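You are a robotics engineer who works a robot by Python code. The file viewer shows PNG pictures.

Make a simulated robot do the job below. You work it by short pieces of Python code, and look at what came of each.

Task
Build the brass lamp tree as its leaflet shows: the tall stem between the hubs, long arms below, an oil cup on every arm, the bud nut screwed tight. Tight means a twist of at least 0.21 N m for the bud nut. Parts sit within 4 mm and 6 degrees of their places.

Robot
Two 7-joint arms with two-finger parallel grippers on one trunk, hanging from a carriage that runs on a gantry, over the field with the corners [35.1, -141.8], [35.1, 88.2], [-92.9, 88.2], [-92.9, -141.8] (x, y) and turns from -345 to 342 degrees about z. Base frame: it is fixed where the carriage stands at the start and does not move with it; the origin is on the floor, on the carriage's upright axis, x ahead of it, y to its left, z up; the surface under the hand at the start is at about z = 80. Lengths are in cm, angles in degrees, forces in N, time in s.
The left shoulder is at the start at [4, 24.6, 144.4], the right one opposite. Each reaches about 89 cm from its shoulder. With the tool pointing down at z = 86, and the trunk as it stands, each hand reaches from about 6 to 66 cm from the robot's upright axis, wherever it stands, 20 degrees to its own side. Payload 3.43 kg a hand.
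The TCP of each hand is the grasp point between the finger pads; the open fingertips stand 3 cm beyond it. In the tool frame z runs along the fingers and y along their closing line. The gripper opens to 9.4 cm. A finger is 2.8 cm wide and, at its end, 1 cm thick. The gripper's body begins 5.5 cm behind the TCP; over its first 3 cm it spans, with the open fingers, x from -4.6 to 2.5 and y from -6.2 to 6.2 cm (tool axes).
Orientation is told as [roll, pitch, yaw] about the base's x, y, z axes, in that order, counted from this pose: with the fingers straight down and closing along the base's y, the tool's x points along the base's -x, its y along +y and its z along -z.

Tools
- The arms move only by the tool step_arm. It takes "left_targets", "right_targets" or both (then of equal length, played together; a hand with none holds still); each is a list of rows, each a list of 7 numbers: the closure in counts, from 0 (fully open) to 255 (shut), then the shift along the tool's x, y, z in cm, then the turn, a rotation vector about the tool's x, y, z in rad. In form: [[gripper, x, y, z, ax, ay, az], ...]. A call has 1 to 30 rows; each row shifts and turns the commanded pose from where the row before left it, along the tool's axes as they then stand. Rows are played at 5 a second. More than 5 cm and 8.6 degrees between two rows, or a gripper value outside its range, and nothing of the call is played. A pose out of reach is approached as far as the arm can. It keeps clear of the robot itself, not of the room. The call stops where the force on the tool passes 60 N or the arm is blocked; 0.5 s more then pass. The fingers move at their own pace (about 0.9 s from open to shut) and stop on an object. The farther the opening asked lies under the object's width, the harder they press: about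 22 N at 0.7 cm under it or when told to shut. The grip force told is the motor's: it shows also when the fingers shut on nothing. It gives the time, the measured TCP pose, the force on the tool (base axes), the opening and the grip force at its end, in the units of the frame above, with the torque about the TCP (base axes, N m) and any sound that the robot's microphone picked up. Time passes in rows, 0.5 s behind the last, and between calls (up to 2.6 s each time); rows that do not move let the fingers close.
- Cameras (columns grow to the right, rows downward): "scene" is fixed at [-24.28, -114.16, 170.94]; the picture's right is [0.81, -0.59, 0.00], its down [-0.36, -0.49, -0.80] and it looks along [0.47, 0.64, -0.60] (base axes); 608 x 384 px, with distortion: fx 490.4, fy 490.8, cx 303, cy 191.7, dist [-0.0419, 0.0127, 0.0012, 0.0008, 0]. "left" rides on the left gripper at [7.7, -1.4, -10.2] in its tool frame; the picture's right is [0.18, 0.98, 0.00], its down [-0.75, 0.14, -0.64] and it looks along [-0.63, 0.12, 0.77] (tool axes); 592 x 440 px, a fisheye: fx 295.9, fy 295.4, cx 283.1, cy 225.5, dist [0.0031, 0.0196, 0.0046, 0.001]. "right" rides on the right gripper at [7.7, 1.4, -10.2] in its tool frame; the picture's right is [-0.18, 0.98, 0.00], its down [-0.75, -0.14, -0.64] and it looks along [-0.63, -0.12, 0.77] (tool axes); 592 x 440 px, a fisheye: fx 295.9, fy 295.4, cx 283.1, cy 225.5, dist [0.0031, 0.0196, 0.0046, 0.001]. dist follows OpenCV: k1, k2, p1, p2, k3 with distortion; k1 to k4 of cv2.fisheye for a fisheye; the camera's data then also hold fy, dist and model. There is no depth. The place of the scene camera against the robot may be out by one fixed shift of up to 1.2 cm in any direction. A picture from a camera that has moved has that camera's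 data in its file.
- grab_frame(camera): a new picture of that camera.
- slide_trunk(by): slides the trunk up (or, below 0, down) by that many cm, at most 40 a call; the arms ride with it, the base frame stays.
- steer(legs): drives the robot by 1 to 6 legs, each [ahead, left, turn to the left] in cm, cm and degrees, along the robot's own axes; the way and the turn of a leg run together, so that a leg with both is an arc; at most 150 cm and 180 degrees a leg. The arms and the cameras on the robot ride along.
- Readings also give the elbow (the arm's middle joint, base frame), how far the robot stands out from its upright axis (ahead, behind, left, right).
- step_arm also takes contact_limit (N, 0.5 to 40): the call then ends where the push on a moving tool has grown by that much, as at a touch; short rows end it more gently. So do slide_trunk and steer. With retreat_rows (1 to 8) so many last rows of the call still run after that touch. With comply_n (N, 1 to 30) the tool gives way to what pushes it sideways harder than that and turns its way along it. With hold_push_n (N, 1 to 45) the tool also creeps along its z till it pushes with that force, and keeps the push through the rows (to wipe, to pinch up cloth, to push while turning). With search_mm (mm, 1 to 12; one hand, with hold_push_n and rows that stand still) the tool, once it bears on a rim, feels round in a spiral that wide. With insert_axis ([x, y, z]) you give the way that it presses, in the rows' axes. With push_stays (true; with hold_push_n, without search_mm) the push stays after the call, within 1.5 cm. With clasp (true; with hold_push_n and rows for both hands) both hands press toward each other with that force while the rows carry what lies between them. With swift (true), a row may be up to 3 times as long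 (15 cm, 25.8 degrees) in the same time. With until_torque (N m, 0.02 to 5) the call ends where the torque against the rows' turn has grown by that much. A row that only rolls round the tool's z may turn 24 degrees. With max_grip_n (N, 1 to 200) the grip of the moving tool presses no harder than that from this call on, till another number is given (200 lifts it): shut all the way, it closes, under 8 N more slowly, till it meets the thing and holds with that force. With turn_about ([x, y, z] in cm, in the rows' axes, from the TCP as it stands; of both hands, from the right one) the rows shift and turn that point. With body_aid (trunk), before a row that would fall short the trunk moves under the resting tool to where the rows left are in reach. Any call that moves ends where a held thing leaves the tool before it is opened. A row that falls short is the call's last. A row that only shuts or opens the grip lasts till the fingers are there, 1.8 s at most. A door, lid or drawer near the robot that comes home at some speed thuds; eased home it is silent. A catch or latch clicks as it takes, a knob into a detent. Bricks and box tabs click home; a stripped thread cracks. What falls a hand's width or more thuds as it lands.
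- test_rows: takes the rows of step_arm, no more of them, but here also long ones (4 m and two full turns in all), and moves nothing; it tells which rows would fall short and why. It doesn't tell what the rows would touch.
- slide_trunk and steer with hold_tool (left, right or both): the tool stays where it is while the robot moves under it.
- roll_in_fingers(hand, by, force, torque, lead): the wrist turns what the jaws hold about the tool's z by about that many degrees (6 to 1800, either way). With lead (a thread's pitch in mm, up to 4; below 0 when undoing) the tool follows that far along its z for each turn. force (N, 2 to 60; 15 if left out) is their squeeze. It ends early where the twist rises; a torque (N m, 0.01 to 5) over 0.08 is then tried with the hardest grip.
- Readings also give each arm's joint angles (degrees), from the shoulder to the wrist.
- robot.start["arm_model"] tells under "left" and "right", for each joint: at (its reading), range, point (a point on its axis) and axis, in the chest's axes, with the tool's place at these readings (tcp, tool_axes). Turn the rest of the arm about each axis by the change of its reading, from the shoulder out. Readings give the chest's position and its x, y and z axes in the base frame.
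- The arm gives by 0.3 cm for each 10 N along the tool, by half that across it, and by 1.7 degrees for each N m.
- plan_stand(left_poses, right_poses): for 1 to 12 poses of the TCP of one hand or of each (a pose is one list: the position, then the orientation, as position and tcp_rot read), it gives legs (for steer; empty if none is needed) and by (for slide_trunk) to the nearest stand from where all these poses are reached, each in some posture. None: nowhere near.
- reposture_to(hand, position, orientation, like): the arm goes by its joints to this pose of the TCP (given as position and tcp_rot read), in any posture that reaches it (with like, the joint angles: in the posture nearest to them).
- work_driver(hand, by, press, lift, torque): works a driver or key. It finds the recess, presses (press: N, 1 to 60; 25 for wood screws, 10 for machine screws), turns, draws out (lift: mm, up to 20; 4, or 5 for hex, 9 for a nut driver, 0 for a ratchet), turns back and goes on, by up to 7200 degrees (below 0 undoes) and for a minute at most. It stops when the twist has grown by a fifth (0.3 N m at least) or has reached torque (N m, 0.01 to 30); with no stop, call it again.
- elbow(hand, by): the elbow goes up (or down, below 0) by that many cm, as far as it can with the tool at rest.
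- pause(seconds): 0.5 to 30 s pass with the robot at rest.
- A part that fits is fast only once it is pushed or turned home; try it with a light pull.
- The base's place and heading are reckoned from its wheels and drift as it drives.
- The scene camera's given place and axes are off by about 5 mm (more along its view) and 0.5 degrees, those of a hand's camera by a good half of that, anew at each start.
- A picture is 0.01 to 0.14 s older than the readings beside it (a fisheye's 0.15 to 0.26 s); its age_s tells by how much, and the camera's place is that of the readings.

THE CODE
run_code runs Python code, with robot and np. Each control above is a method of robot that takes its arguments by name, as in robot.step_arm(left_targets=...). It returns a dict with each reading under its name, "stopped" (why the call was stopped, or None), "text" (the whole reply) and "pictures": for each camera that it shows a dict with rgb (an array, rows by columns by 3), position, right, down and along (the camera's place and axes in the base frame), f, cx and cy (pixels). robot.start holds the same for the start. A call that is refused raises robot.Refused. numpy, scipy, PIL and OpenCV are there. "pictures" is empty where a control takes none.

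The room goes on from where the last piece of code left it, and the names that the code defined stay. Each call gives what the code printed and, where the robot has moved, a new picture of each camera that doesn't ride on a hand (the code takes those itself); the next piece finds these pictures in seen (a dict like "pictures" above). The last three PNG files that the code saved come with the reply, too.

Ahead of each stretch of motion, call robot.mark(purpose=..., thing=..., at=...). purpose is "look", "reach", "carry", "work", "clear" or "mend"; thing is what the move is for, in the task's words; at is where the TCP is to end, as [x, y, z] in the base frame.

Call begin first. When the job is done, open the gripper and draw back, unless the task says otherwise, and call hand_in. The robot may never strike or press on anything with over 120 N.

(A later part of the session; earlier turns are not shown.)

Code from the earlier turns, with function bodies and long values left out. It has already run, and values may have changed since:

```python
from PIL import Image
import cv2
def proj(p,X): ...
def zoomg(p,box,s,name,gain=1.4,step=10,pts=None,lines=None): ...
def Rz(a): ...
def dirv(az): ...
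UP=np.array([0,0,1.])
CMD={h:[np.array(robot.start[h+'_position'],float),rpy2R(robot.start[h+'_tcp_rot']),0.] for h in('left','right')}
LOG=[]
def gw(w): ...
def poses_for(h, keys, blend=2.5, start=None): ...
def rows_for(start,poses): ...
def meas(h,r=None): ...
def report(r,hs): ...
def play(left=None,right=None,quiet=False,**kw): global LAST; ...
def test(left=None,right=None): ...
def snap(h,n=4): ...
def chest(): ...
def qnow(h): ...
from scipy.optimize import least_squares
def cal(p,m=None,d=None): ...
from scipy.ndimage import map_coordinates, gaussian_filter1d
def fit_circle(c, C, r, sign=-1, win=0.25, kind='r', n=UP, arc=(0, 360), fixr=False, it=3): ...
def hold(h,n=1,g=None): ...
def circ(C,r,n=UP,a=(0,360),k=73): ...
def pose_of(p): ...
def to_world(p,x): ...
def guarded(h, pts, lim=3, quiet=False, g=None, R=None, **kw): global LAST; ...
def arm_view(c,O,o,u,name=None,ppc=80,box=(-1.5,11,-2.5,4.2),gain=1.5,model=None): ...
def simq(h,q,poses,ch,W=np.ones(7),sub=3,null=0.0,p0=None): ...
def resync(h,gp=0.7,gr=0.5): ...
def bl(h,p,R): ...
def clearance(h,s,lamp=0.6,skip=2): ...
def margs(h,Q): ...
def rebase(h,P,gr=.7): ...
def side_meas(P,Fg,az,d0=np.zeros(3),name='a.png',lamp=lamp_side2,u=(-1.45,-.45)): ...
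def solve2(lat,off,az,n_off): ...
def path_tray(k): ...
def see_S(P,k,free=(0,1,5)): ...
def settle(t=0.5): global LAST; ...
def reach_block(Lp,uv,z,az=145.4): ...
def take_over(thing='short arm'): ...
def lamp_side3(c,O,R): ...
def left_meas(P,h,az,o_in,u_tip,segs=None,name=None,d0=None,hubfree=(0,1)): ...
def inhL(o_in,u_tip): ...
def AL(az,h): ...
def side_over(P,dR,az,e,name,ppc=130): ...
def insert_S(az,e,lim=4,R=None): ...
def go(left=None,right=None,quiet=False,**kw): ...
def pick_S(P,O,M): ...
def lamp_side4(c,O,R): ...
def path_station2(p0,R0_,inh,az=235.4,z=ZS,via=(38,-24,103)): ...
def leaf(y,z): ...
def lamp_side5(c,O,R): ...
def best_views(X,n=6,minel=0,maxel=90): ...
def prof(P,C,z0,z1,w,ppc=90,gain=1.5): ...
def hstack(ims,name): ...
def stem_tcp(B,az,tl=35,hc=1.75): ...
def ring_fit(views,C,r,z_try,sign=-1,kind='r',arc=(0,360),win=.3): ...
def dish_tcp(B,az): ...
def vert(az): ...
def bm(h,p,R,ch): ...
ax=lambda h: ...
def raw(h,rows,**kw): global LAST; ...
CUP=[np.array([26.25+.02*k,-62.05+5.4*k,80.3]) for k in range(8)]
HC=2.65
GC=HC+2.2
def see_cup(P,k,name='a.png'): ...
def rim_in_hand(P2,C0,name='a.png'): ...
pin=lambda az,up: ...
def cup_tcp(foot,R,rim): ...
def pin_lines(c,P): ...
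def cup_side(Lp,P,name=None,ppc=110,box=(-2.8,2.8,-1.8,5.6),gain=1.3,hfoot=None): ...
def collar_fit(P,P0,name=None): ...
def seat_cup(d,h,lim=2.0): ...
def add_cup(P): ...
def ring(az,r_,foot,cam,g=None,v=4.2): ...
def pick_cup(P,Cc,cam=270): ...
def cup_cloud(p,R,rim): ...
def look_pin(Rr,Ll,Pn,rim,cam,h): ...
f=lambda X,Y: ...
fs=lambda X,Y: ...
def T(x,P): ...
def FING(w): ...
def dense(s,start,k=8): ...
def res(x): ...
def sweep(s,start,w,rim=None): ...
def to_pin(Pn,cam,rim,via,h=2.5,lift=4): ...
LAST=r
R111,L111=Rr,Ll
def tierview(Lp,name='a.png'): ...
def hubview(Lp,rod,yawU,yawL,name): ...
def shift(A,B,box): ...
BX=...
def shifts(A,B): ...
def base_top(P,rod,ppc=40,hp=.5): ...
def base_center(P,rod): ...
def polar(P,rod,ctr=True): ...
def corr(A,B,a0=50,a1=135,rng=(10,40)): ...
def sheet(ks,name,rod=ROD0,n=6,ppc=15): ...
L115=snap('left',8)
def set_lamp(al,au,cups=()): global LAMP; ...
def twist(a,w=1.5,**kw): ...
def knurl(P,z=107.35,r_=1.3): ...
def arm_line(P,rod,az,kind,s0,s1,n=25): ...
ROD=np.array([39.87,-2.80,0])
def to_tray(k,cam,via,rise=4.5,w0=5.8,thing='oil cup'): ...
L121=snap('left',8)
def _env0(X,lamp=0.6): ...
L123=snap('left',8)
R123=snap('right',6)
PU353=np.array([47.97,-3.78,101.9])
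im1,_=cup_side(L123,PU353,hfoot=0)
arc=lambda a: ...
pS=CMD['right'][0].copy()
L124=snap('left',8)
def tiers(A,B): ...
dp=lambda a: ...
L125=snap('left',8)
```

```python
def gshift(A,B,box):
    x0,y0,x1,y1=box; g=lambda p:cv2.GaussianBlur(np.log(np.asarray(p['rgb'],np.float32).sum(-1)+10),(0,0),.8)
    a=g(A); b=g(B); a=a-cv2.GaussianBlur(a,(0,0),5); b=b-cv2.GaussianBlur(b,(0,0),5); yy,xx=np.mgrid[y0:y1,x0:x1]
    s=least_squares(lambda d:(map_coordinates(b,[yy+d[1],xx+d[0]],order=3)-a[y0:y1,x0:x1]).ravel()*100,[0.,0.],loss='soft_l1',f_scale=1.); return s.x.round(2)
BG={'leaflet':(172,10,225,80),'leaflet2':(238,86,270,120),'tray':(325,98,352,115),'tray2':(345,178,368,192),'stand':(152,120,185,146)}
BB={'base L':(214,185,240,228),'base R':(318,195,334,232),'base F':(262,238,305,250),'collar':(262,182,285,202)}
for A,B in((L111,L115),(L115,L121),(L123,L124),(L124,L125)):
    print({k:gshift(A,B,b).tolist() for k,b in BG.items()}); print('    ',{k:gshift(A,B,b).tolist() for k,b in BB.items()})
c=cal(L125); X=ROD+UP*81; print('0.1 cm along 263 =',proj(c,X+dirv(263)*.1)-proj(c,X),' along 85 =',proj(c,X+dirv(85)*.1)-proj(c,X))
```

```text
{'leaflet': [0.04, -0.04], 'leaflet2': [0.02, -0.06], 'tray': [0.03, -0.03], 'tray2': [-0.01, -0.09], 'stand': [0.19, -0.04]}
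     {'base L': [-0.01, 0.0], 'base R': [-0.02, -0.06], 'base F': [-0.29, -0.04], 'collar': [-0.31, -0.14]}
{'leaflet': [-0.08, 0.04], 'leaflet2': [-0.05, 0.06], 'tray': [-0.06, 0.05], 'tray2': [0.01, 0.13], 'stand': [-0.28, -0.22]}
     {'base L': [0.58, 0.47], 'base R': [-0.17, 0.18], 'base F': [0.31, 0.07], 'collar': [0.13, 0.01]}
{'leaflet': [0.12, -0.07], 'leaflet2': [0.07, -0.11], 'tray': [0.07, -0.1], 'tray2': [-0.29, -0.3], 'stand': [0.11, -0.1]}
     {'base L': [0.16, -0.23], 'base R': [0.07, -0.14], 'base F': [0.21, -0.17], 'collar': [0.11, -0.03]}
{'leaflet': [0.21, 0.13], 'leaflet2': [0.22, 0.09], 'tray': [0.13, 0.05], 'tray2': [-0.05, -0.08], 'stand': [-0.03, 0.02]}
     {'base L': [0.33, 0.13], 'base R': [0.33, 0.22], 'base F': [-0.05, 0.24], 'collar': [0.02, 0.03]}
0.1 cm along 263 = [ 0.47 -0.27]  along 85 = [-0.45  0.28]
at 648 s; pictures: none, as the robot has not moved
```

```python
robot.mark(purpose='mend',thing='short arm',at=[float(v) for v in pS+arc(2.0)])
r=guarded('right',[(dp(5),.17),(dp(2.0)-UP*.17,.11)],lim=9); settle(); report(LAST,['right'])
L126=snap('left',8); R126=snap('right',6); tiers(L125,L126); tiers(L123,L126)
print('moved',pose_of(R126)[0]-pose_of(R123)[0],'wanted',arc(2.2))
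PU351=PU353+arc(2.2); im1,_=cup_side(L126,PU351,hfoot=0); im1.save('a.png')
```

```text
t 650.1 stopped: None chest [-0.04, 5.89, 151.52] []
right cmd [ 47.89  -3.99 106.73] meas-cmd [ 0.17  0.1  -0.03] [-0.11 -0.09 -0.  ] fk-cmd [ 0.14  0.04 -0.01] [-0.2  -0.08 -0.01]
   F [-0.6, -1.0, 2.1] T [-0.05, 0.07, 0.04] w 4.43 fg 22.1 q [  78   20 -106   84  -69   -9  -19]
moved [ 0.32  1.32 -0.17] of [ 0.32  1.32 -0.17]
t 650.6 stopped: None chest [-0.04, 5.89, 151.52] []
right cmd [ 47.89  -3.99 106.73] meas-cmd [ 0.17  0.11 -0.04] [-0.12 -0.19 -0.  ] fk-cmd [ 0.1   0.05 -0.05] [-0.22 -0.16  0.09]
   F [-0.4, -1.3, 2.1] T [-0.08, 0.05, 0.0] w 4.43 fg 22.3 q [  78   20 -106   84  -69   -9  -19]
turned right: upper 0.28 lower -0.01 {'U264': array([-0.26, -0.15]), 'cup124': array([-0.91,  0.04]), 'base L': array([-0.78,  0.22]), 'base front': array([-0.51,  0.06]), 'tall stem': array([-0.54, -0.11]), 'hub': array([-0.6 , -0.12])} [-1.15 -0.08]
turned right: upper 2.45 lower 1.13 {'U264': array([2.37, 0.63]), 'cup124': array([-2.81, -0.38]), 'base L': array([-0.19,  0.18]), 'base front': array([-0.02,  0.12]), 'tall stem': array([ 0.12, -0.4 ]), 'hub': array([-0.05,  0.03])} [-2.98 -0.84]
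moved [ 0.01 -0.16 -0.02] wanted [-0.04 -0.31  0.  ]
view az -54 dist 38.0
at 651 s; pictures: scene, a.png
```

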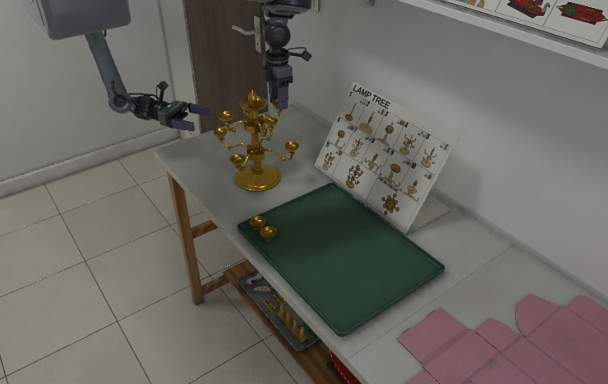

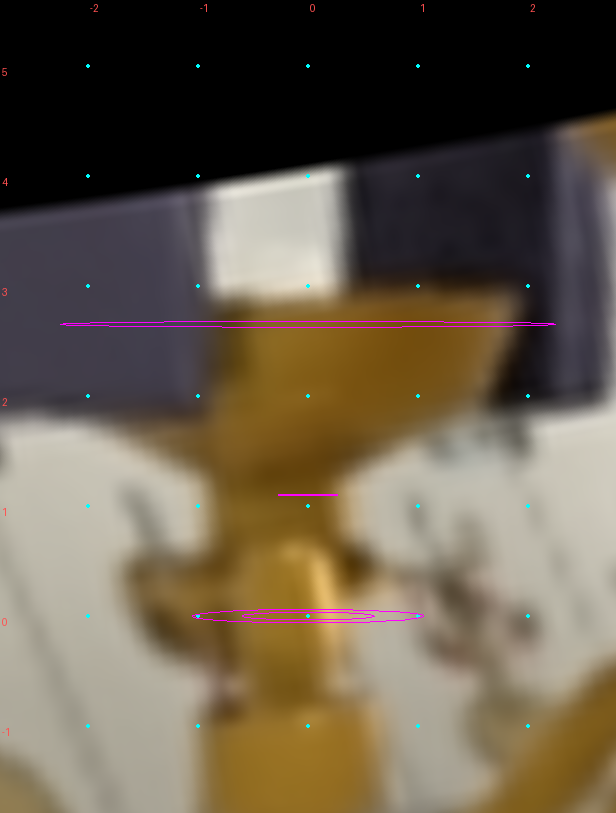

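```python
AL_,AU_=22.3,26.55; set_lamp(AL_,AU_,[1,3])
resync('right'); p0,R0_,_=CMD['right']; NUTP=np.array([39.80,-2.85,109.8])
s=poses_for('right',[(p0+UP*5+[-.3,0,0],None,None,2.0),(np.r_[(p0[:2]+NUTP[:2])/2,115.0],vert(5),None,3),(NUTP+UP*5.2,vert(25),None,3),(NUTP+UP*2.6,None,gw(4.4),1.5)],blend=1.5,start=(p0,R0_,gw(5.8)))
t_=test(right=s); c1=clearance('right',s); D=sweep(s,CMD['right'],5.8); print(D.round(1),round(margs('right',simq('right',qnow('right'),s,chest())))); assert D[2:].min()>1.5 and 'every row' in t_['text'] and c1>1.8
robot.mark(purpose='clear',thing='oil cup',at=[float(v) for v in p0+UP*5])
r=play(right=hold('right',1,gw(5.8)),quiet=True); assert r['right_grip_width']>5.2
robot.mark(purpose='reach',thing='bud nut',at=[float(v) for v in NUTP])
r=go(right=s); R127=snap('right',6); L127=snap('left',8); tiers(L126,L127)
c=cal(R127); N_=fit_circle(c,np.r_[NUTP[:2],108.3],1.37,sign=-1,win=.4,n=(c['position']-np.r_[NUTP[:2],108.3])/np.linalg.norm(c['position']-np.r_[NUTP[:2],108.3])); print(N_)
print('dish',fit_circle(c,np.r_[NUTP[:2],106.65],4.25,sign=1,kind='b',win=.3))
zoomg(R127,(150,0,430,270),4,'a.png',step=0,lines=[proj(c,circ(np.r_[NUTP[:2],z],r_)) for z,r_ in((107.3,1.37),(108.3,1.37),(110.6,.1),(106.6,4.2))])
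zoomg(L127,(150,0,430,260),4,'b.png',step=0)
```

```text
test n=10: every row is in reach
right min clearance 3.3 row 2 point 21 [ 48.4  -4.3 137.9] end q [  84.   24. -106.  107.  -74.  -10.  -33.    0.]
[0.5 0.5 1.9 3.2 2.9 2.3 2.2 2.3 2.  1.8] 7
t 654.3 stopped: None chest [0.02, 6.01, 151.19] []
right cmd [ 39.8   -2.85 112.4 ] meas-cmd [-0.12  0.07 -0.01] [ 0.09  0.04 -0.3 ] fk-cmd [ 0.09  0.1  -0.14] [ 0.12 -0.01 -0.23]
   F [0.6, 0.1, -0.8] T [-0.03, -0.02, -0.01] w 4.41 fg 0.0 q [  90   22 -113  108  -68   -7  -30]
turned right: upper -0.18 lower 0.04 {'U264': array([-0.15, -0.05]), 'cup124': array([ 0.04, -0.2 ]), 'base L': array([ 0.16, -0.19]), 'base front': array([-0.04, -0.2 ]), 'tall stem': array([ 0.03, -0.15]), 'hub': array([ 0.04, -0.08])} [0.26 0.01]
(array([ 39.9 ,  -2.79, 108.24]), np.float64(1.5490568332562695), 0.03140899896066607, 52)
dish (array([ 39.86,  -2.81, 106.65]), np.float64(4.095131910594418), 0.021789934300218583, 55)
at 654 s; pictures: scene, a.png, b.png
```

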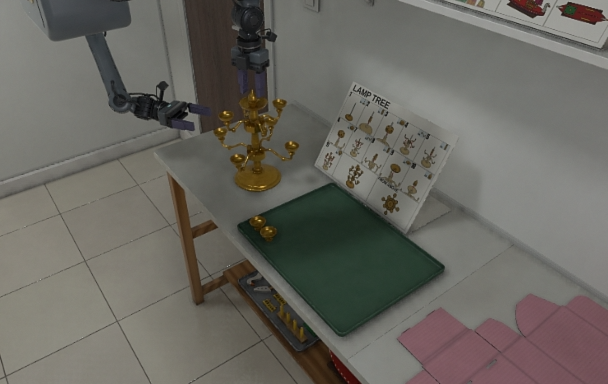

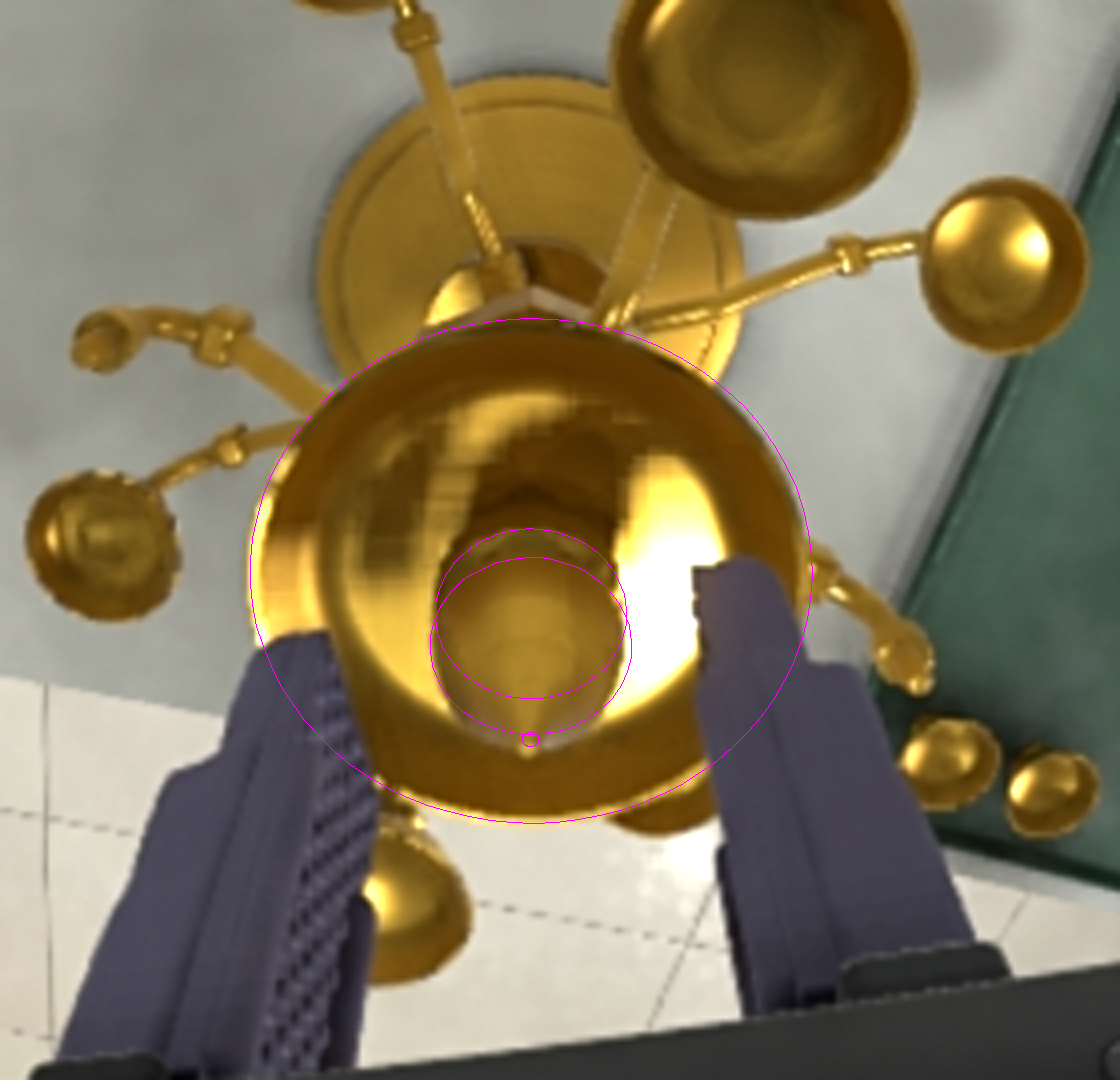

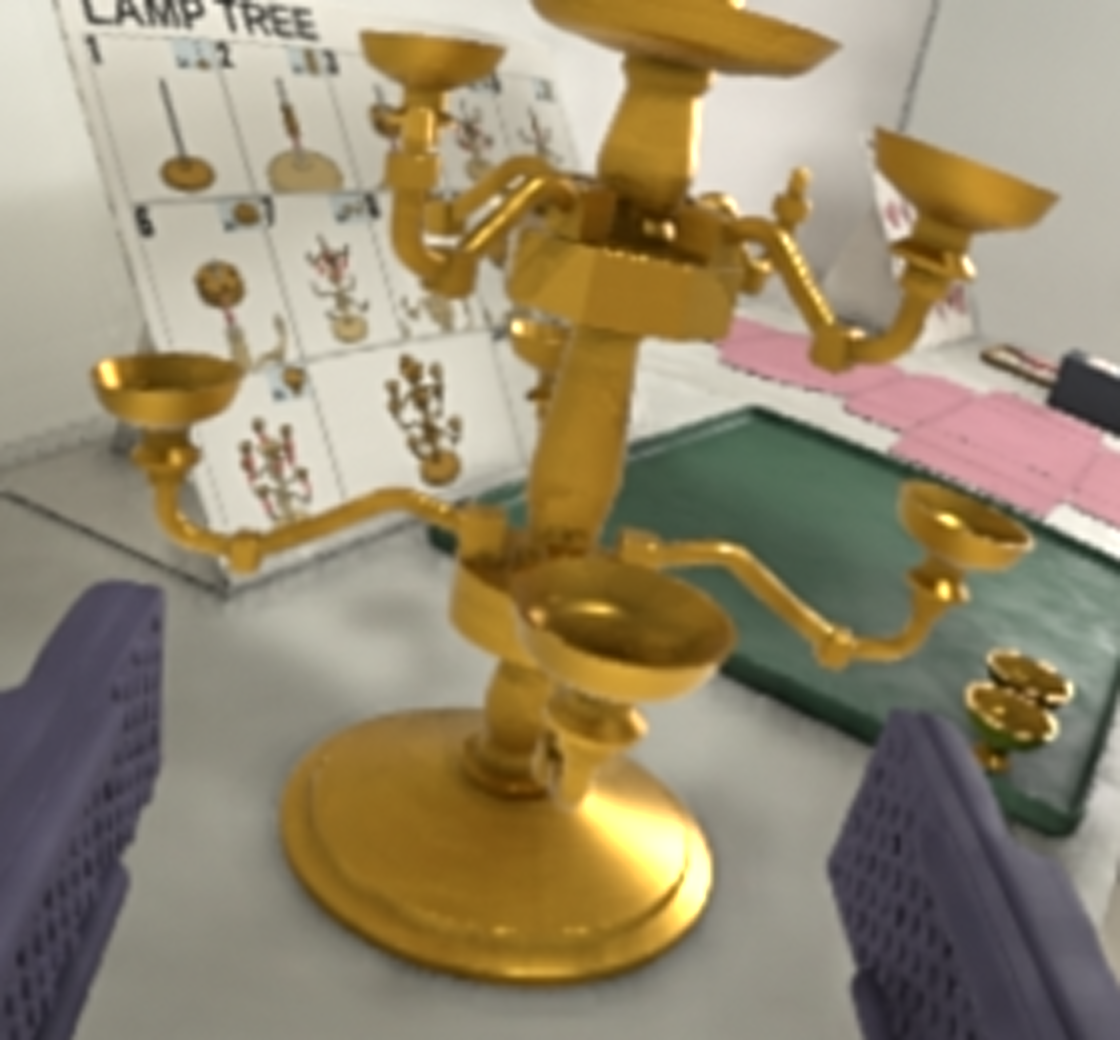

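```python
rebase('right',R127); NUTP=np.array([39.82,-2.82,109.72])
r=play(right=poses_for('right',[(NUTP,vert(25),gw(3.6),.9)],blend=1.5),quiet=True,contact_limit=4); assert not r['stopped']
r=go(right=hold('right',1,255)); R128=snap('right',6); L128=snap('left',8)
robot.mark(purpose='work',thing='bud nut',at=[float(v) for v in NUTP])
p,R_0,g=CMD['right']; R_0=R_0.copy()
s=[(p.copy(),Rz(-4*(i+1))@R_0,g) for i in range(30)]
r=robot.step_arm(right_targets=rows_for(CMD['right'],s),until_torque=.30); LAST=r
print(r['text'][r['text'].find('right_position'):])
```

```text
t 657.5 stopped: None chest [0.01, 6.01, 151.19] []
right cmd [ 39.82  -2.82 109.72] meas-cmd [-0.08  0.07  0.02] [ 0.14  0.17 -0.3 ] fk-cmd [-0.01  0.03 -0.09] [ 0.04  0.23 -0.14]
   F [0.8, 0.6, 0.5] T [0.04, 0.02, 0.04] w 2.73 fg 21.9 q [  87   22 -115  105  -66   -9  -32]
right_position: [39.88, -2.7, 109.85]
right_tcp_rot: [0.1, -0.3, 88.7]
right_ft_force: [-1.8, 0.5, 0.1]
right_ft_torque: [0.0, 0.0, -0.05]
right_grip_width: 2.67
right_finger_force: 21.9
right_joint angles: [81.6, 23.4, -107.6, 104.3, -71.3, -12.4, 81.4]
right_elbow: [35.85, -29.4, 145.81]
right joints allow a turn about the tool's z of: [90.0, -270.0]
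trunk travel left (down, up): [-66.8, 11.3]
robot x, y, heading: [-0.16, 6.3, -0.3]
stands out: [47.0, 9.4, 51.4, 42.3]
chest position: [-0.04, 6.06, 151.54]
chest axes: [[1.0, 0.001, -0.0001], [-0.001, 1.0, 0.0], [0.0001, 0.0, 1.0]]
stopped in row 30 (right hand): the torque grew by the amount asked; the commanded pose is now the measured one
at 665 s; pictures: scene
```

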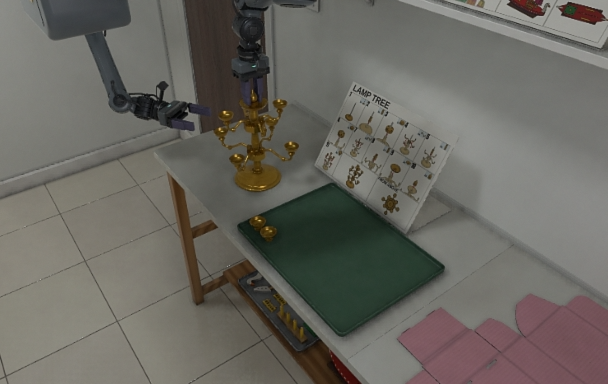

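```python
pm,Rm=meas('right'); CMD['right'][0]=pm.copy(); CMD['right'][1]=Rm.copy(); LOG.append((r,{k:[np.copy(x) for x in CMD[k]] for k in CMD}))
L129=snap('left',8); R129=snap('right',6); tiers(L128,L129)
p,R_0,g=CMD['right']; s=[(p.copy(),Rz(-2.5*(i+1))@R_0,g) for i in range(4)]
r=play(right=s); print(r['text'][r['text'].find('chest axes'):])
L130=snap('left',8); R130=snap('right',6); tiers(L129,L130)
im=np.vstack([knurl(P) for P in(R128,R129,R130)]); Image.fromarray(np.clip(np.sqrt(im/255)*300-40,0,255).astype(np.uint8)).resize((1200,540),Image.BICUBIC).save('a.png')
```

```text
turned right: upper 1.49 lower 1.02 {'U264': array([1.4 , 0.39]), 'cup124': array([-2.42, -0.42]), 'base L': array([-0.02, -0.01]), 'base front': array([0.12, 0.02]), 'tall stem': array([ 0.14, -0.6 ]), 'hub': array([-0.03,  0.06])} [-1.87 -0.73]
t 666.4 stopped: None chest [-0.03, 6.06, 151.54] []
right cmd [ 39.88  -2.7  109.85] meas-cmd [0.01 0.03 0.  ] [-0.1   0.02  0.5 ] fk-cmd [-0.05  0.13 -0.  ] [-0.05 -0.11  0.59]
   F [-0.3, 0.5, 1.4] T [0.0, -0.02, 0.18] w 2.77 fg 21.8 q [  81   24 -106  104  -72  -13   90]
chest axes: [[1.0, 0.001, 0.0001], [-0.001, 1.0, 0.0], [-0.0001, 0.0, 1.0]]
turned right: upper 0.19 lower 0.12 {'U264': array([0.2 , 0.18]), 'cup124': array([-0.29,  0.1 ]), 'base L': array([-0.05,  0.13]), 'base front': array([-0.28,  0.18]), 'tall stem': array([ 0.05, -0.02]), 'hub': array([0.06, 0.1 ])} [-0.21 -0.05]
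at 666 s; pictures: scene, a.png
```

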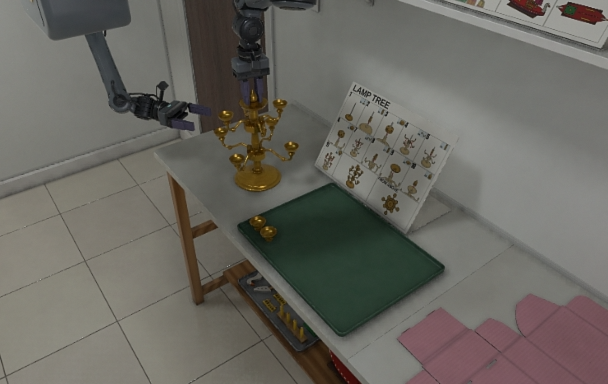

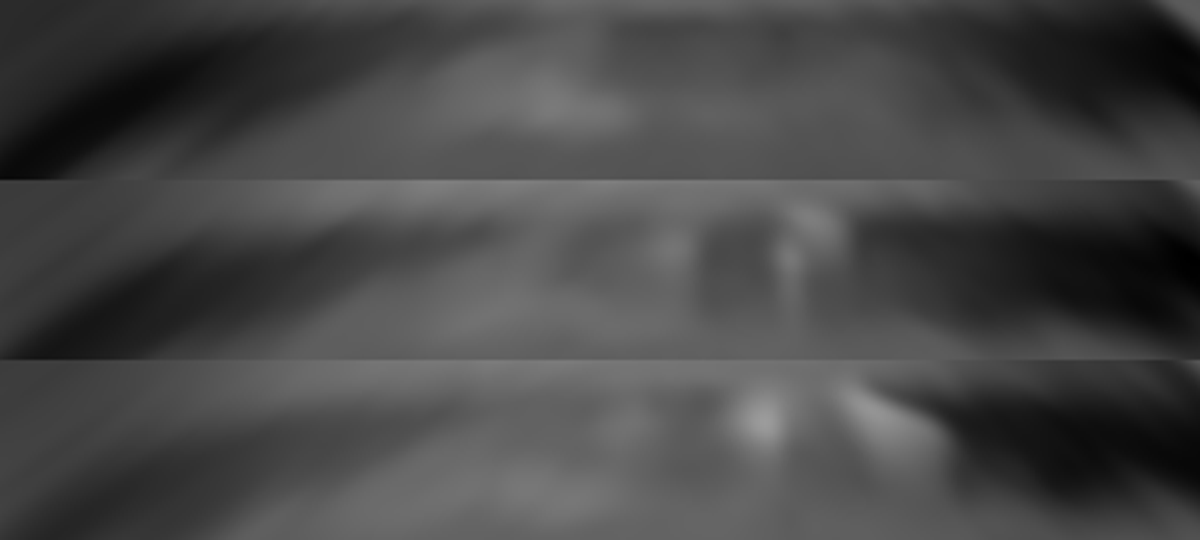

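```python
robot.mark(purpose='work',thing='bud nut',at=[float(v) for v in NUTP])
RN=robot.roll_in_fingers(hand='right',by=60,force=22,torque=.32,lead=1.25); LAST=RN
print(RN['text'][RN['text'].find('right_position'):])
pm,Rm=meas('right'); CMD['right']=[pm.copy(),Rm.copy(),gw(RN['right_grip_width'])]; LOG.append((RN,{k:[np.copy(x) for x in CMD[k]] for k in CMD}))
L131=snap('left',8); tiers(L130,L131)
```

```text
right_position: [39.92, -2.78, 109.79]
right_tcp_rot: [0.1, -0.1, 18.8]
right_ft_force: [0.1, 0.9, 0.9]
right_mean force: [-0.1, -0.45, 0.26]
right_ft_torque: [0.01, 0.01, 0.0]
right_grip_width: 4.3
right_finger_force: 0.1
right_joint angles: [69.1, 25.5, -91.2, 102.2, -83.6, -20.6, 146.9]
right_elbow: [33.83, -30.69, 139.79]
trunk travel left (down, up): [-66.8, 11.3]
robot x, y, heading: [-0.16, 6.31, -0.3]
stands out: [48.5, 9.4, 51.3, 42.5]
chest position: [-0.03, 6.06, 151.55]
chest axes: [[1.0, 0.001, 0.0], [-0.001, 1.0, 0.0], [0.0, 0.0, 1.0]]
fingers rolled: 60.0
strokes: 1
turned right: upper 0.43 lower 0.28 {'U264': array([0.48, 0.11]), 'cup124': array([-0.66, -0.25]), 'base L': array([-0.01, -0.04]), 'base front': array([ 0.29, -0.05]), 'tall stem': array([ 0.05, -0.22]), 'hub': array([ 0.01, -0.03])} [-0.42 -0.25]
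at 672 s; pictures: scene
```

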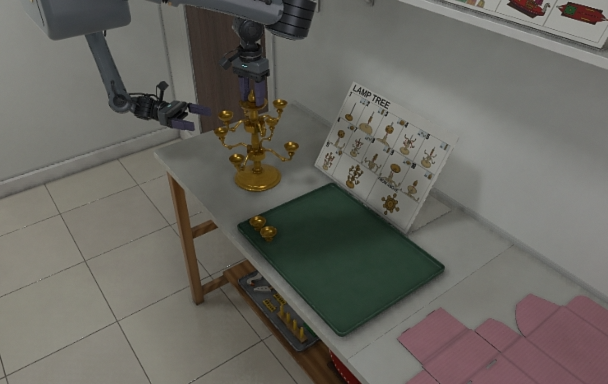

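```python
robot.mark(purpose='work',thing='bud nut',at=[float(v) for v in NUTP])
RN=robot.roll_in_fingers(hand='right',by=180,force=22,torque=.29,lead=1.25); LAST=RN
print(RN['text'][RN['text'].find('right_position'):])
pm,Rm=meas('right'); CMD['right']=[pm.copy(),Rm.copy(),gw(RN['right_grip_width'])]; LOG.append((RN,{k:[np.copy(x) for x in CMD[k]] for k in CMD}))
L132=snap('left',8); tiers(L131,L132)
```

```text
right_position: [39.81, -2.82, 109.7]
right_tcp_rot: [0.0, 0.1, 13.4]
right_ft_force: [0.2, 0.3, 0.0]
right_mean force: [0.05, 0.15, -0.12]
right_ft_torque: [0.0, 0.01, -0.01]
right_grip_width: 4.2
right_finger_force: 0.1
right_joint angles: [68.8, 25.4, -91.0, 102.1, -83.9, -20.8, 152.5]
right_elbow: [33.6, -30.23, 140.08]
trunk travel left (down, up): [-66.8, 11.3]
robot x, y, heading: [-0.16, 6.31, -0.3]
stands out: [48.5, 9.4, 51.2, 42.4]
chest position: [0.02, 5.95, 151.73]
chest axes: [[1.0, 0.001, 0.0], [-0.001, 1.0, 0.0], [0.0, 0.0, 1.0]]
fingers rolled: 180.0
strokes: 3
turned right: upper 1.31 lower 0.91 {'U264': array([1.34, 0.44]), 'cup124': array([-2.14, -0.41]), 'base L': array([0.04, 0.03]), 'base front': array([-0.16,  0.01]), 'tall stem': array([ 0.09, -0.1 ]), 'hub': array([0.01, 0.06])} [-1.49 -0.68]
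at 696 s; pictures: scene
```

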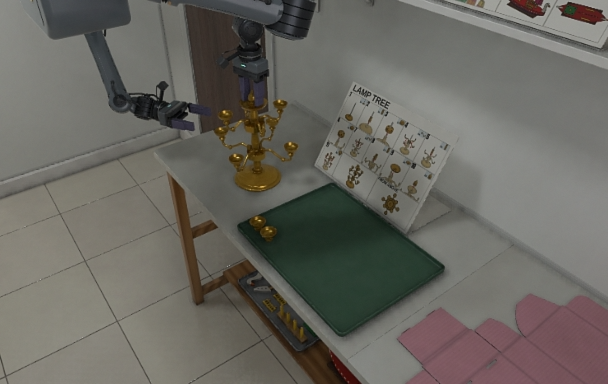

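```python
AL_,AU_=20.0,23.3; set_lamp(AL_,AU_,[1,3])
def to_tray(k,cam,via,rise=4.5,w0=5.8,thing='oil cup',opened=False):
    resync('right'); p0,R0_,_=CMD['right']; pg=CUP[k]+UP*GC
    s=poses_for('right',[(p0+UP*rise,None,None,2.2)]+via+[(pg+UP*6+np.array([0,1.0,0]),vert(cam),gw(5.8)),(pg+UP*2.3,None,None,2.0)],blend=1.8,start=(p0,R0_,gw(w0)))
    t_=test(right=s); c1=clearance('right',s,skip=2); print('margin',round(margs('right',simq('right',qnow('right'),s,chest()))))
    D=np.minimum(sweep(s,CMD['right'],w0),sweep(s,CMD['right'],5.8)); print('fingers',D.round(1))
    assert 'every row' in t_['text'] and c1>2 and D[3:].min()>1.45
    if not opened:
        robot.mark(purpose='clear',thing=thing,at=[float(v) for v in p0+UP*rise])
        r=play(right=hold('right',1,gw(w0)),quiet=True); assert r['right_grip_width']>w0-.6
    robot.mark(purpose='reach',thing='oil cup',at=[float(v) for v in pg])
    r=go(right=s); return snap('right')
via=[(np.array([37,-10,115]),vert(225),None),(np.array([30,-22,104]),vert(260),gw(5.8))]
R=to_tray(6,270,via,rise=5.9,w0=4.3,opened=True)
Cc=see_cup(R,6); L133=snap('left',8); tiers(L132,L133)
ims=[cup_side(L133,pin(a,1),ppc=100,box=(-1.6,1.6,-2.5,2))[0] for a in(77.3,257.3)]; hstack(ims,'b.png')
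```

```text
test n=19: every row is in reach
right min clearance 6.8 row 0 point 10 [ 44.3  -1.8 115.9] end q [  52.   56. -119.   94.  -29.  -24.   30.    0.]
margin 0
fingers [ 0.2  0.7  1.1  1.7  1.9  1.9  2.5  4.   5.2  5.7  5.9  7.6  9.9 11.4 11.9  8.8  6.4  5.   4.5]
t 700.4 stopped: None chest [0.02, 5.95, 151.72] []
right cmd [ 26.37 -29.65  87.45] meas-cmd [ 0.03  0.05 -0.26] [0.2 0.  0.2] fk-cmd [ 0.05  0.13 -0.05] [ 0.26 -0.1   0.12]
   F [-0.2, 0.8, -0.9] T [0.05, 0.02, 0.04] w 5.79 fg 0.1 q [  54   55 -123   94  -27  -23   31]
(array([ 26.45, -29.51,  82.95]), np.float64(2.271998836084065), 0.008155377961270416, 72)
turned right: upper -0.01 lower 0.03 {'U264': array([-0.01, -0.03]), 'cup124': array([-0.09, -0.03]), 'base L': array([-0.03, -0.03]), 'base front': array([0.29, 0.06]), 'tall stem': array([-0.01, -0.11]), 'hub': array([ 0.12, -0.09])} [ 0.   -0.11]
view az -53 dist 26.8
view az -72 dist 39.6
at 700 s; pictures: scene, a.png, b.png
```

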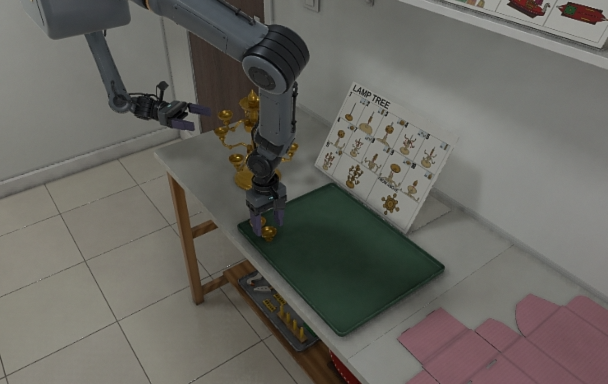

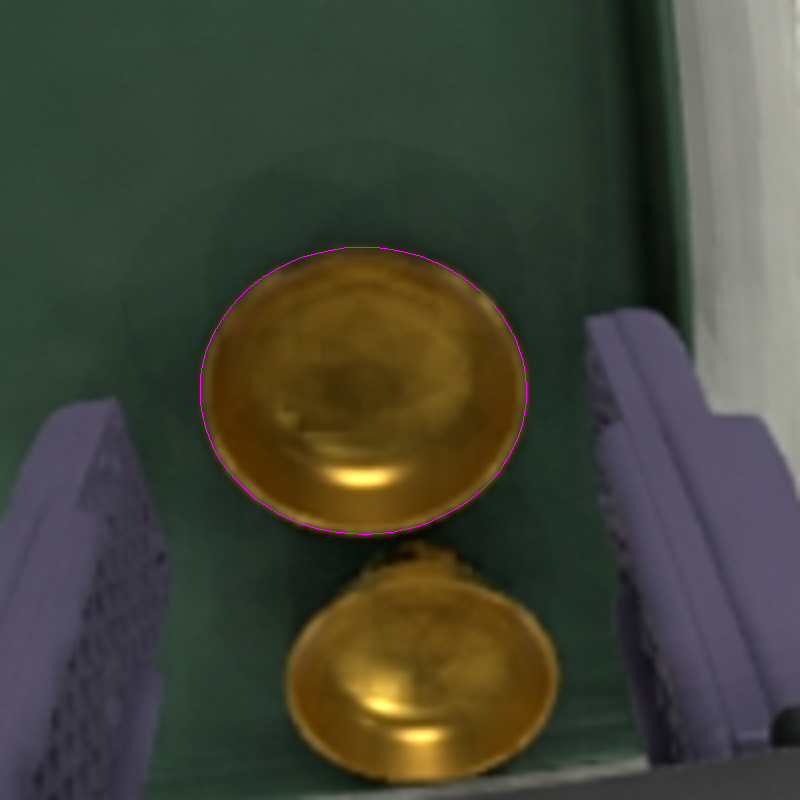

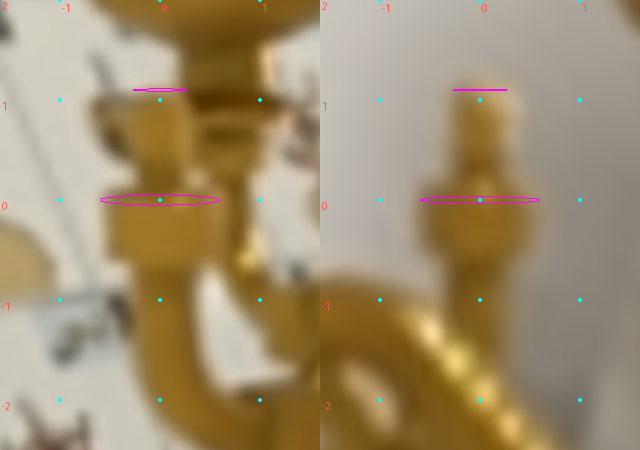

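```python
R2,rimT=pick_cup(R,Cc,270)
Pn=pin(77.3,1)+UP*.05-dirv(77.3)*.06
via=[(np.array([27.5,-21,105]),vert(268),None),(np.array([31,-6,113]),vert(264),None),(np.array([35,4.5,113]),vert(260),None)]
Rr,Ll=to_pin(Pn,257,rimT,via,h=2.9); R134,L134=Rr,Ll
```

```text
w 4.24 rim in hand [ 0.02 -0.02  2.18] (0.008237238985518758, 72)
test n=19: every row is in reach
right min clearance 6.4 row 18 point 12 [ 39.7  -3.5 119. ] end q [  78.   10. -103.   91.  -75.  -12.   93.    0.]
margin 5
load [ 0.4  1.   2.7  5.4  8.8 11.  10.2  8.5  6.4  5.8  3.7  3.1  2.6  2.6  2.7  2.7  2.5  1.9  1.6]
t 708.4 stopped: None chest [0.1, 5.99, 151.38] []
right cmd [ 41.69   5.26 109.7 ] meas-cmd [ 0.29 -0.03 -0.09] [-0.13  0.34 -0.1 ] fk-cmd [ 0.32 -0.05 -0.22] [-0.03  0.29 -0.01]
   F [-0.1, -0.2, 0.1] T [0.0, 0.0, -0.02] w 4.24 fg 22.0 q [  85    8 -112   92  -68   -5   96]
foot [ 41.95   5.18 104.66] collar [ 41.77   5.39 101.97] (0.07662182558555747, 54) nominal [ 41.68   5.24 101.97]
view az -53 dist 26.8
at 708 s; pictures: scene, a.png
```

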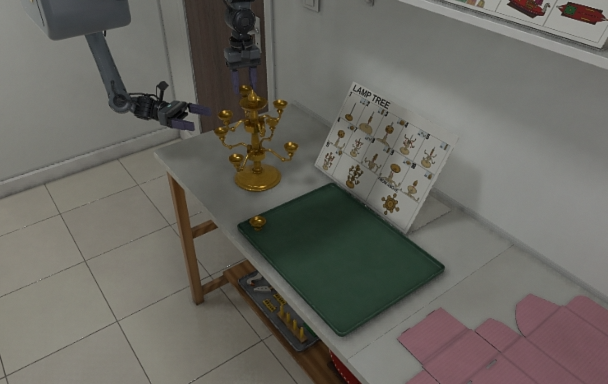

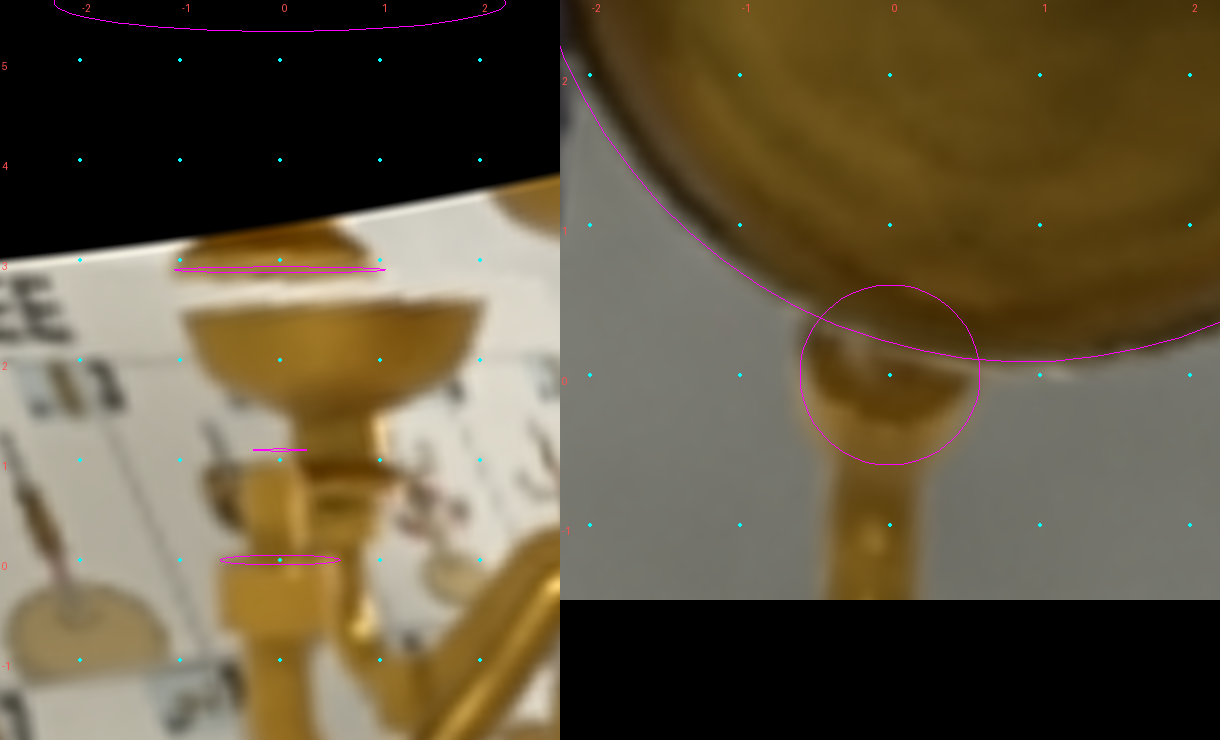

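```python
r=seat_cup(np.array([-.22,.29]),2.8)
L135=snap('left',8); R135=snap('right',6); tiers(L133,L135)
PU77=np.array([41.70,5.3,101.98])
im1,_=cup_side(L135,PU77,hfoot=0); im1.save('a.png')
```

```text
t 711.4 stopped: stopped in row 13 (right hand): the force on the tool changed by as much as was asked; the commanded pose now lies on the row's line, as far along as the tool got chest [0.11, 5.99, 151.38] []
right cmd [ 41.47   5.55 107.63] meas-cmd [0.1  0.1  0.02] [-0.13  0.34 -0.1 ] fk-cmd [ 0.17  0.12 -0.02] [-0.05  0.32 -0.08]
   F [-0.7, 0.3, 0.3] T [0.0, 0.01, 0.01] w 4.24 fg 22.3 q [  83    7 -113   90  -66   -7   96]
moved [-0.22  0.29 -2.06] of [-0.22  0.29 -3.25]
turned right: upper 0.02 lower -0.04 {'U264': array([0.01, 0.04]), 'cup124': array([ 0.05, -0.04]), 'base L': array([0.  , 0.02]), 'base front': array([-0.39, -0.07]), 'tall stem': array([-0.08,  0.05]), 'hub': array([-0.09,  0.01])} [-0.05  0.41]
view az -53 dist 26.8
at 712 s; pictures: scene, a.png
```

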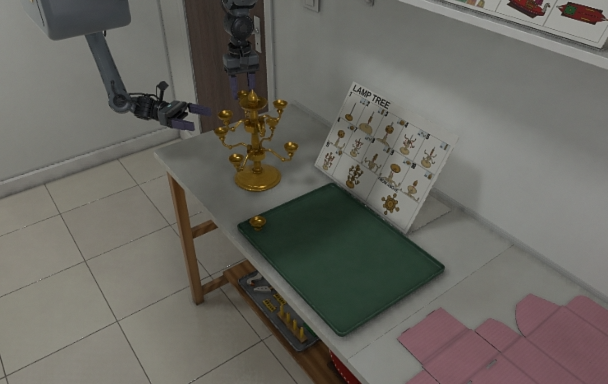

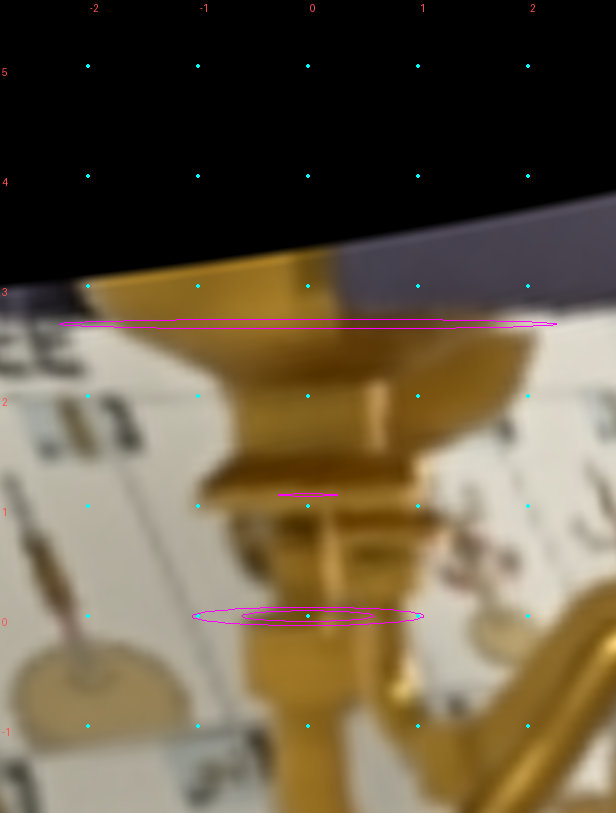

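```python
print('hand moved',pose_of(R135)[0]-pose_of(R134)[0],'foot',to_world(R135,rimT+[0,0,HC]))
ims=[]
for P in(R134,R135):
    c=cal(P); ims.append(arm_view(c,np.array([41.73,5.41,99.6]),dirv(347.3),dirv(77.3),None,ppc=110,box=(-2.5,2.5,-4.5,2.5),gain=1.3))
hstack(ims,'a.png')
```

```text
hand moved [-0.44  0.4  -1.85] foot [ 41.51   5.57 102.81]
at 712 s; pictures: a.png
```

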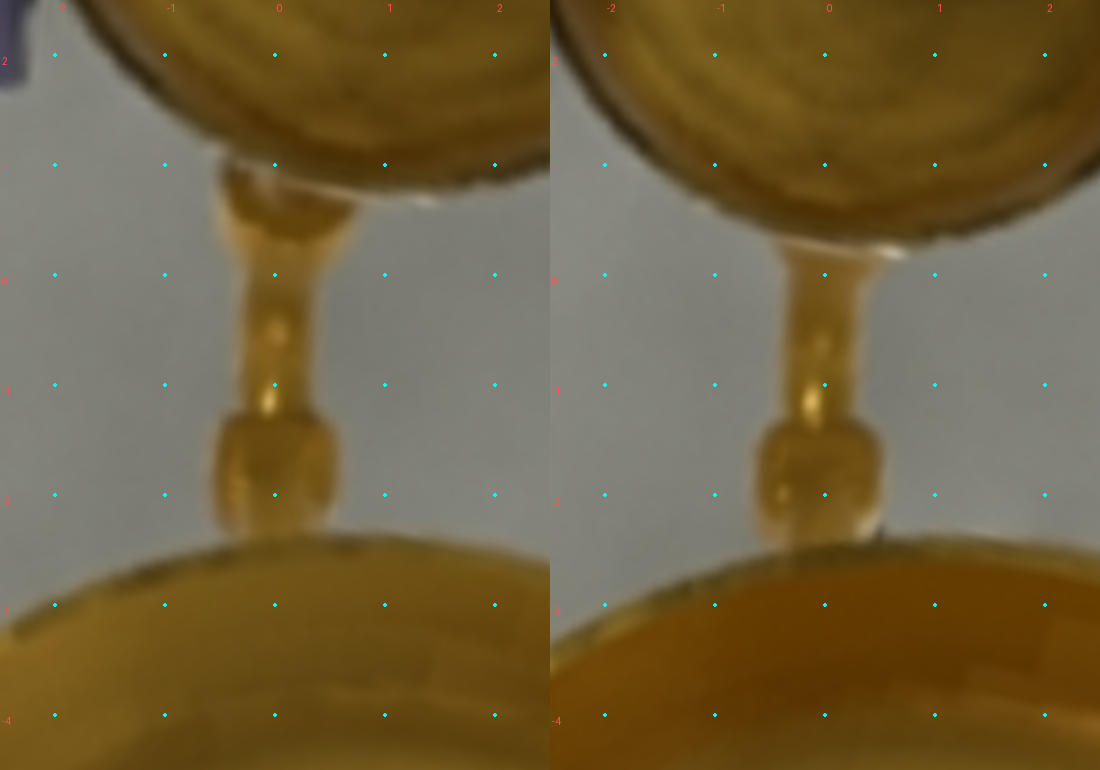

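```python
d=np.array([.18,-.12,0])
robot.mark(purpose='carry',thing='oil cup',at=[float(v) for v in CMD['right'][0]+d-UP*.9])
r=guarded('right',[(d+UP*.05,.08),(d-UP*1.35,.1)],lim=2.0); settle()
L136=snap('left',8); R136=snap('right',6); tiers(L135,L136)
im1,_=cup_side(L136,PU77,hfoot=0); im1.save('a.png')
```

```text
t 715.7 stopped: stopped in row 17 (right hand): the force on the tool changed by as much as was asked; the commanded pose now lies on the row's line, as far along as the tool got chest [0.11, 5.98, 151.38] []
right cmd [ 41.65   5.43 106.74] meas-cmd [ 0.18 -0.01  0.06] [-0.13  0.34 -0.1 ] fk-cmd [ 0.18  0.08 -0.09] [-0.02  0.27  0.01]
   F [0.6, 0.1, 1.3] T [-0.02, 0.0, 0.02] w 4.24 fg 22.2 q [  82    7 -113   89  -66   -7   95]
moved [ 0.18 -0.12 -0.89] of [ 0.18 -0.12 -1.35]
turned right: upper 0.03 lower 0.01 {'U264': array([ 0.03, -0.02]), 'cup124': array([ 0.08, -0.01]), 'base L': array([ 0.07, -0.03]), 'base front': array([ 0.24, -0.02]), 'tall stem': array([ 0.07, -0.01]), 'hub': array([ 0.05, -0.01])} [-0.04 -0.04]
view az -53 dist 26.8
at 716 s; pictures: scene, a.png
```

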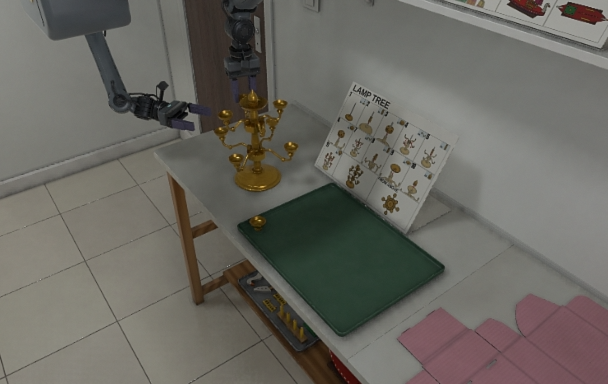

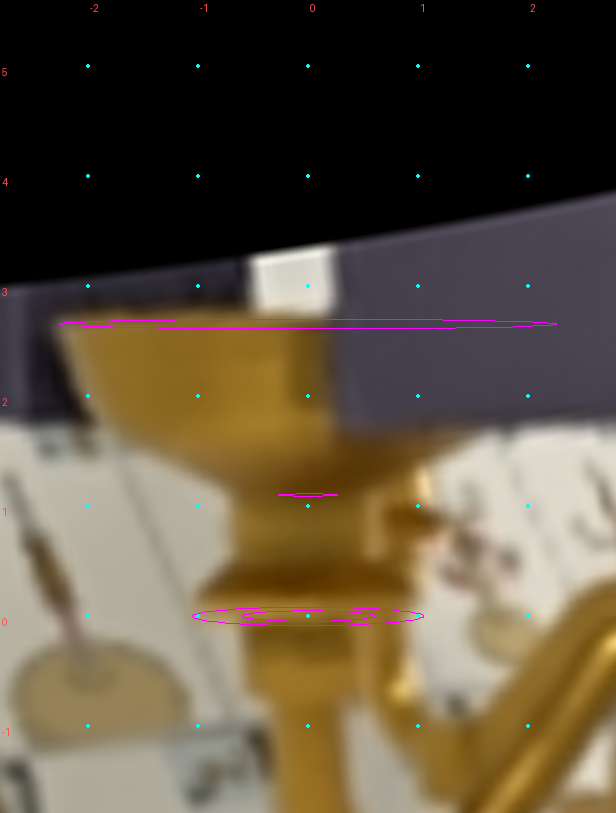

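```python
set_lamp(AL_,AU_,[0,1,3])
via=[(np.array([34.5,4,114.2]),vert(260),None),(np.array([30,-7,113.5]),vert(264),None),(np.array([27,-19.5,104]),vert(269),None)]
R=to_tray(7,270,via,rise=5.5)
Cc=see_cup(R,7); L137=snap('left',8); tiers(L136,L137)
zoomg(L137,(150,0,430,260),4,'b.png',step=0)
```

```text
test n=18: every row is in reach
right min clearance 4.1 row 0 point 12 [ 39.8  -3.3 116.7] end q [  61.   47. -132.   97.  -27.  -26.   43.    0.]
margin 11
fingers [0.7 0.7 1.9 3.6 3.8 2.7 2.7 3.5 4.1 5.3 5.9 7.3 8.5 8.6 9.2 6.6 5.  4.5]
t 721.6 stopped: None chest [-0.08, 6.09, 151.46] []
right cmd [ 26.39 -24.25  87.45] meas-cmd [-0.09 -0.15 -0.03] [-0.2 -0.1 -0.1] fk-cmd [-0.16  0.   -0.16] [-0.26 -0.13 -0.3 ]
   F [-0.4, -0.2, 0.5] T [0.01, -0.01, 0.02] w 5.76 fg 0.0 q [  54   50 -122   97  -31  -28   38]
(array([ 26.43, -24.04,  82.95]), np.float64(2.2662603372030437), 0.007088919556979212, 72)
turned right: upper -0.02 lower 0.02 {'U264': array([-0.02, -0.02]), 'cup124': array([-0.06, -0.02]), 'base L': array([-0.03, -0.03]), 'base front': array([0.06, 0.05]), 'tall stem': array([ 0.03, -0.08]), 'hub': array([ 0.05, -0.04])} [ 0.03 -0.25]
at 722 s; pictures: scene, a.png, b.png
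```

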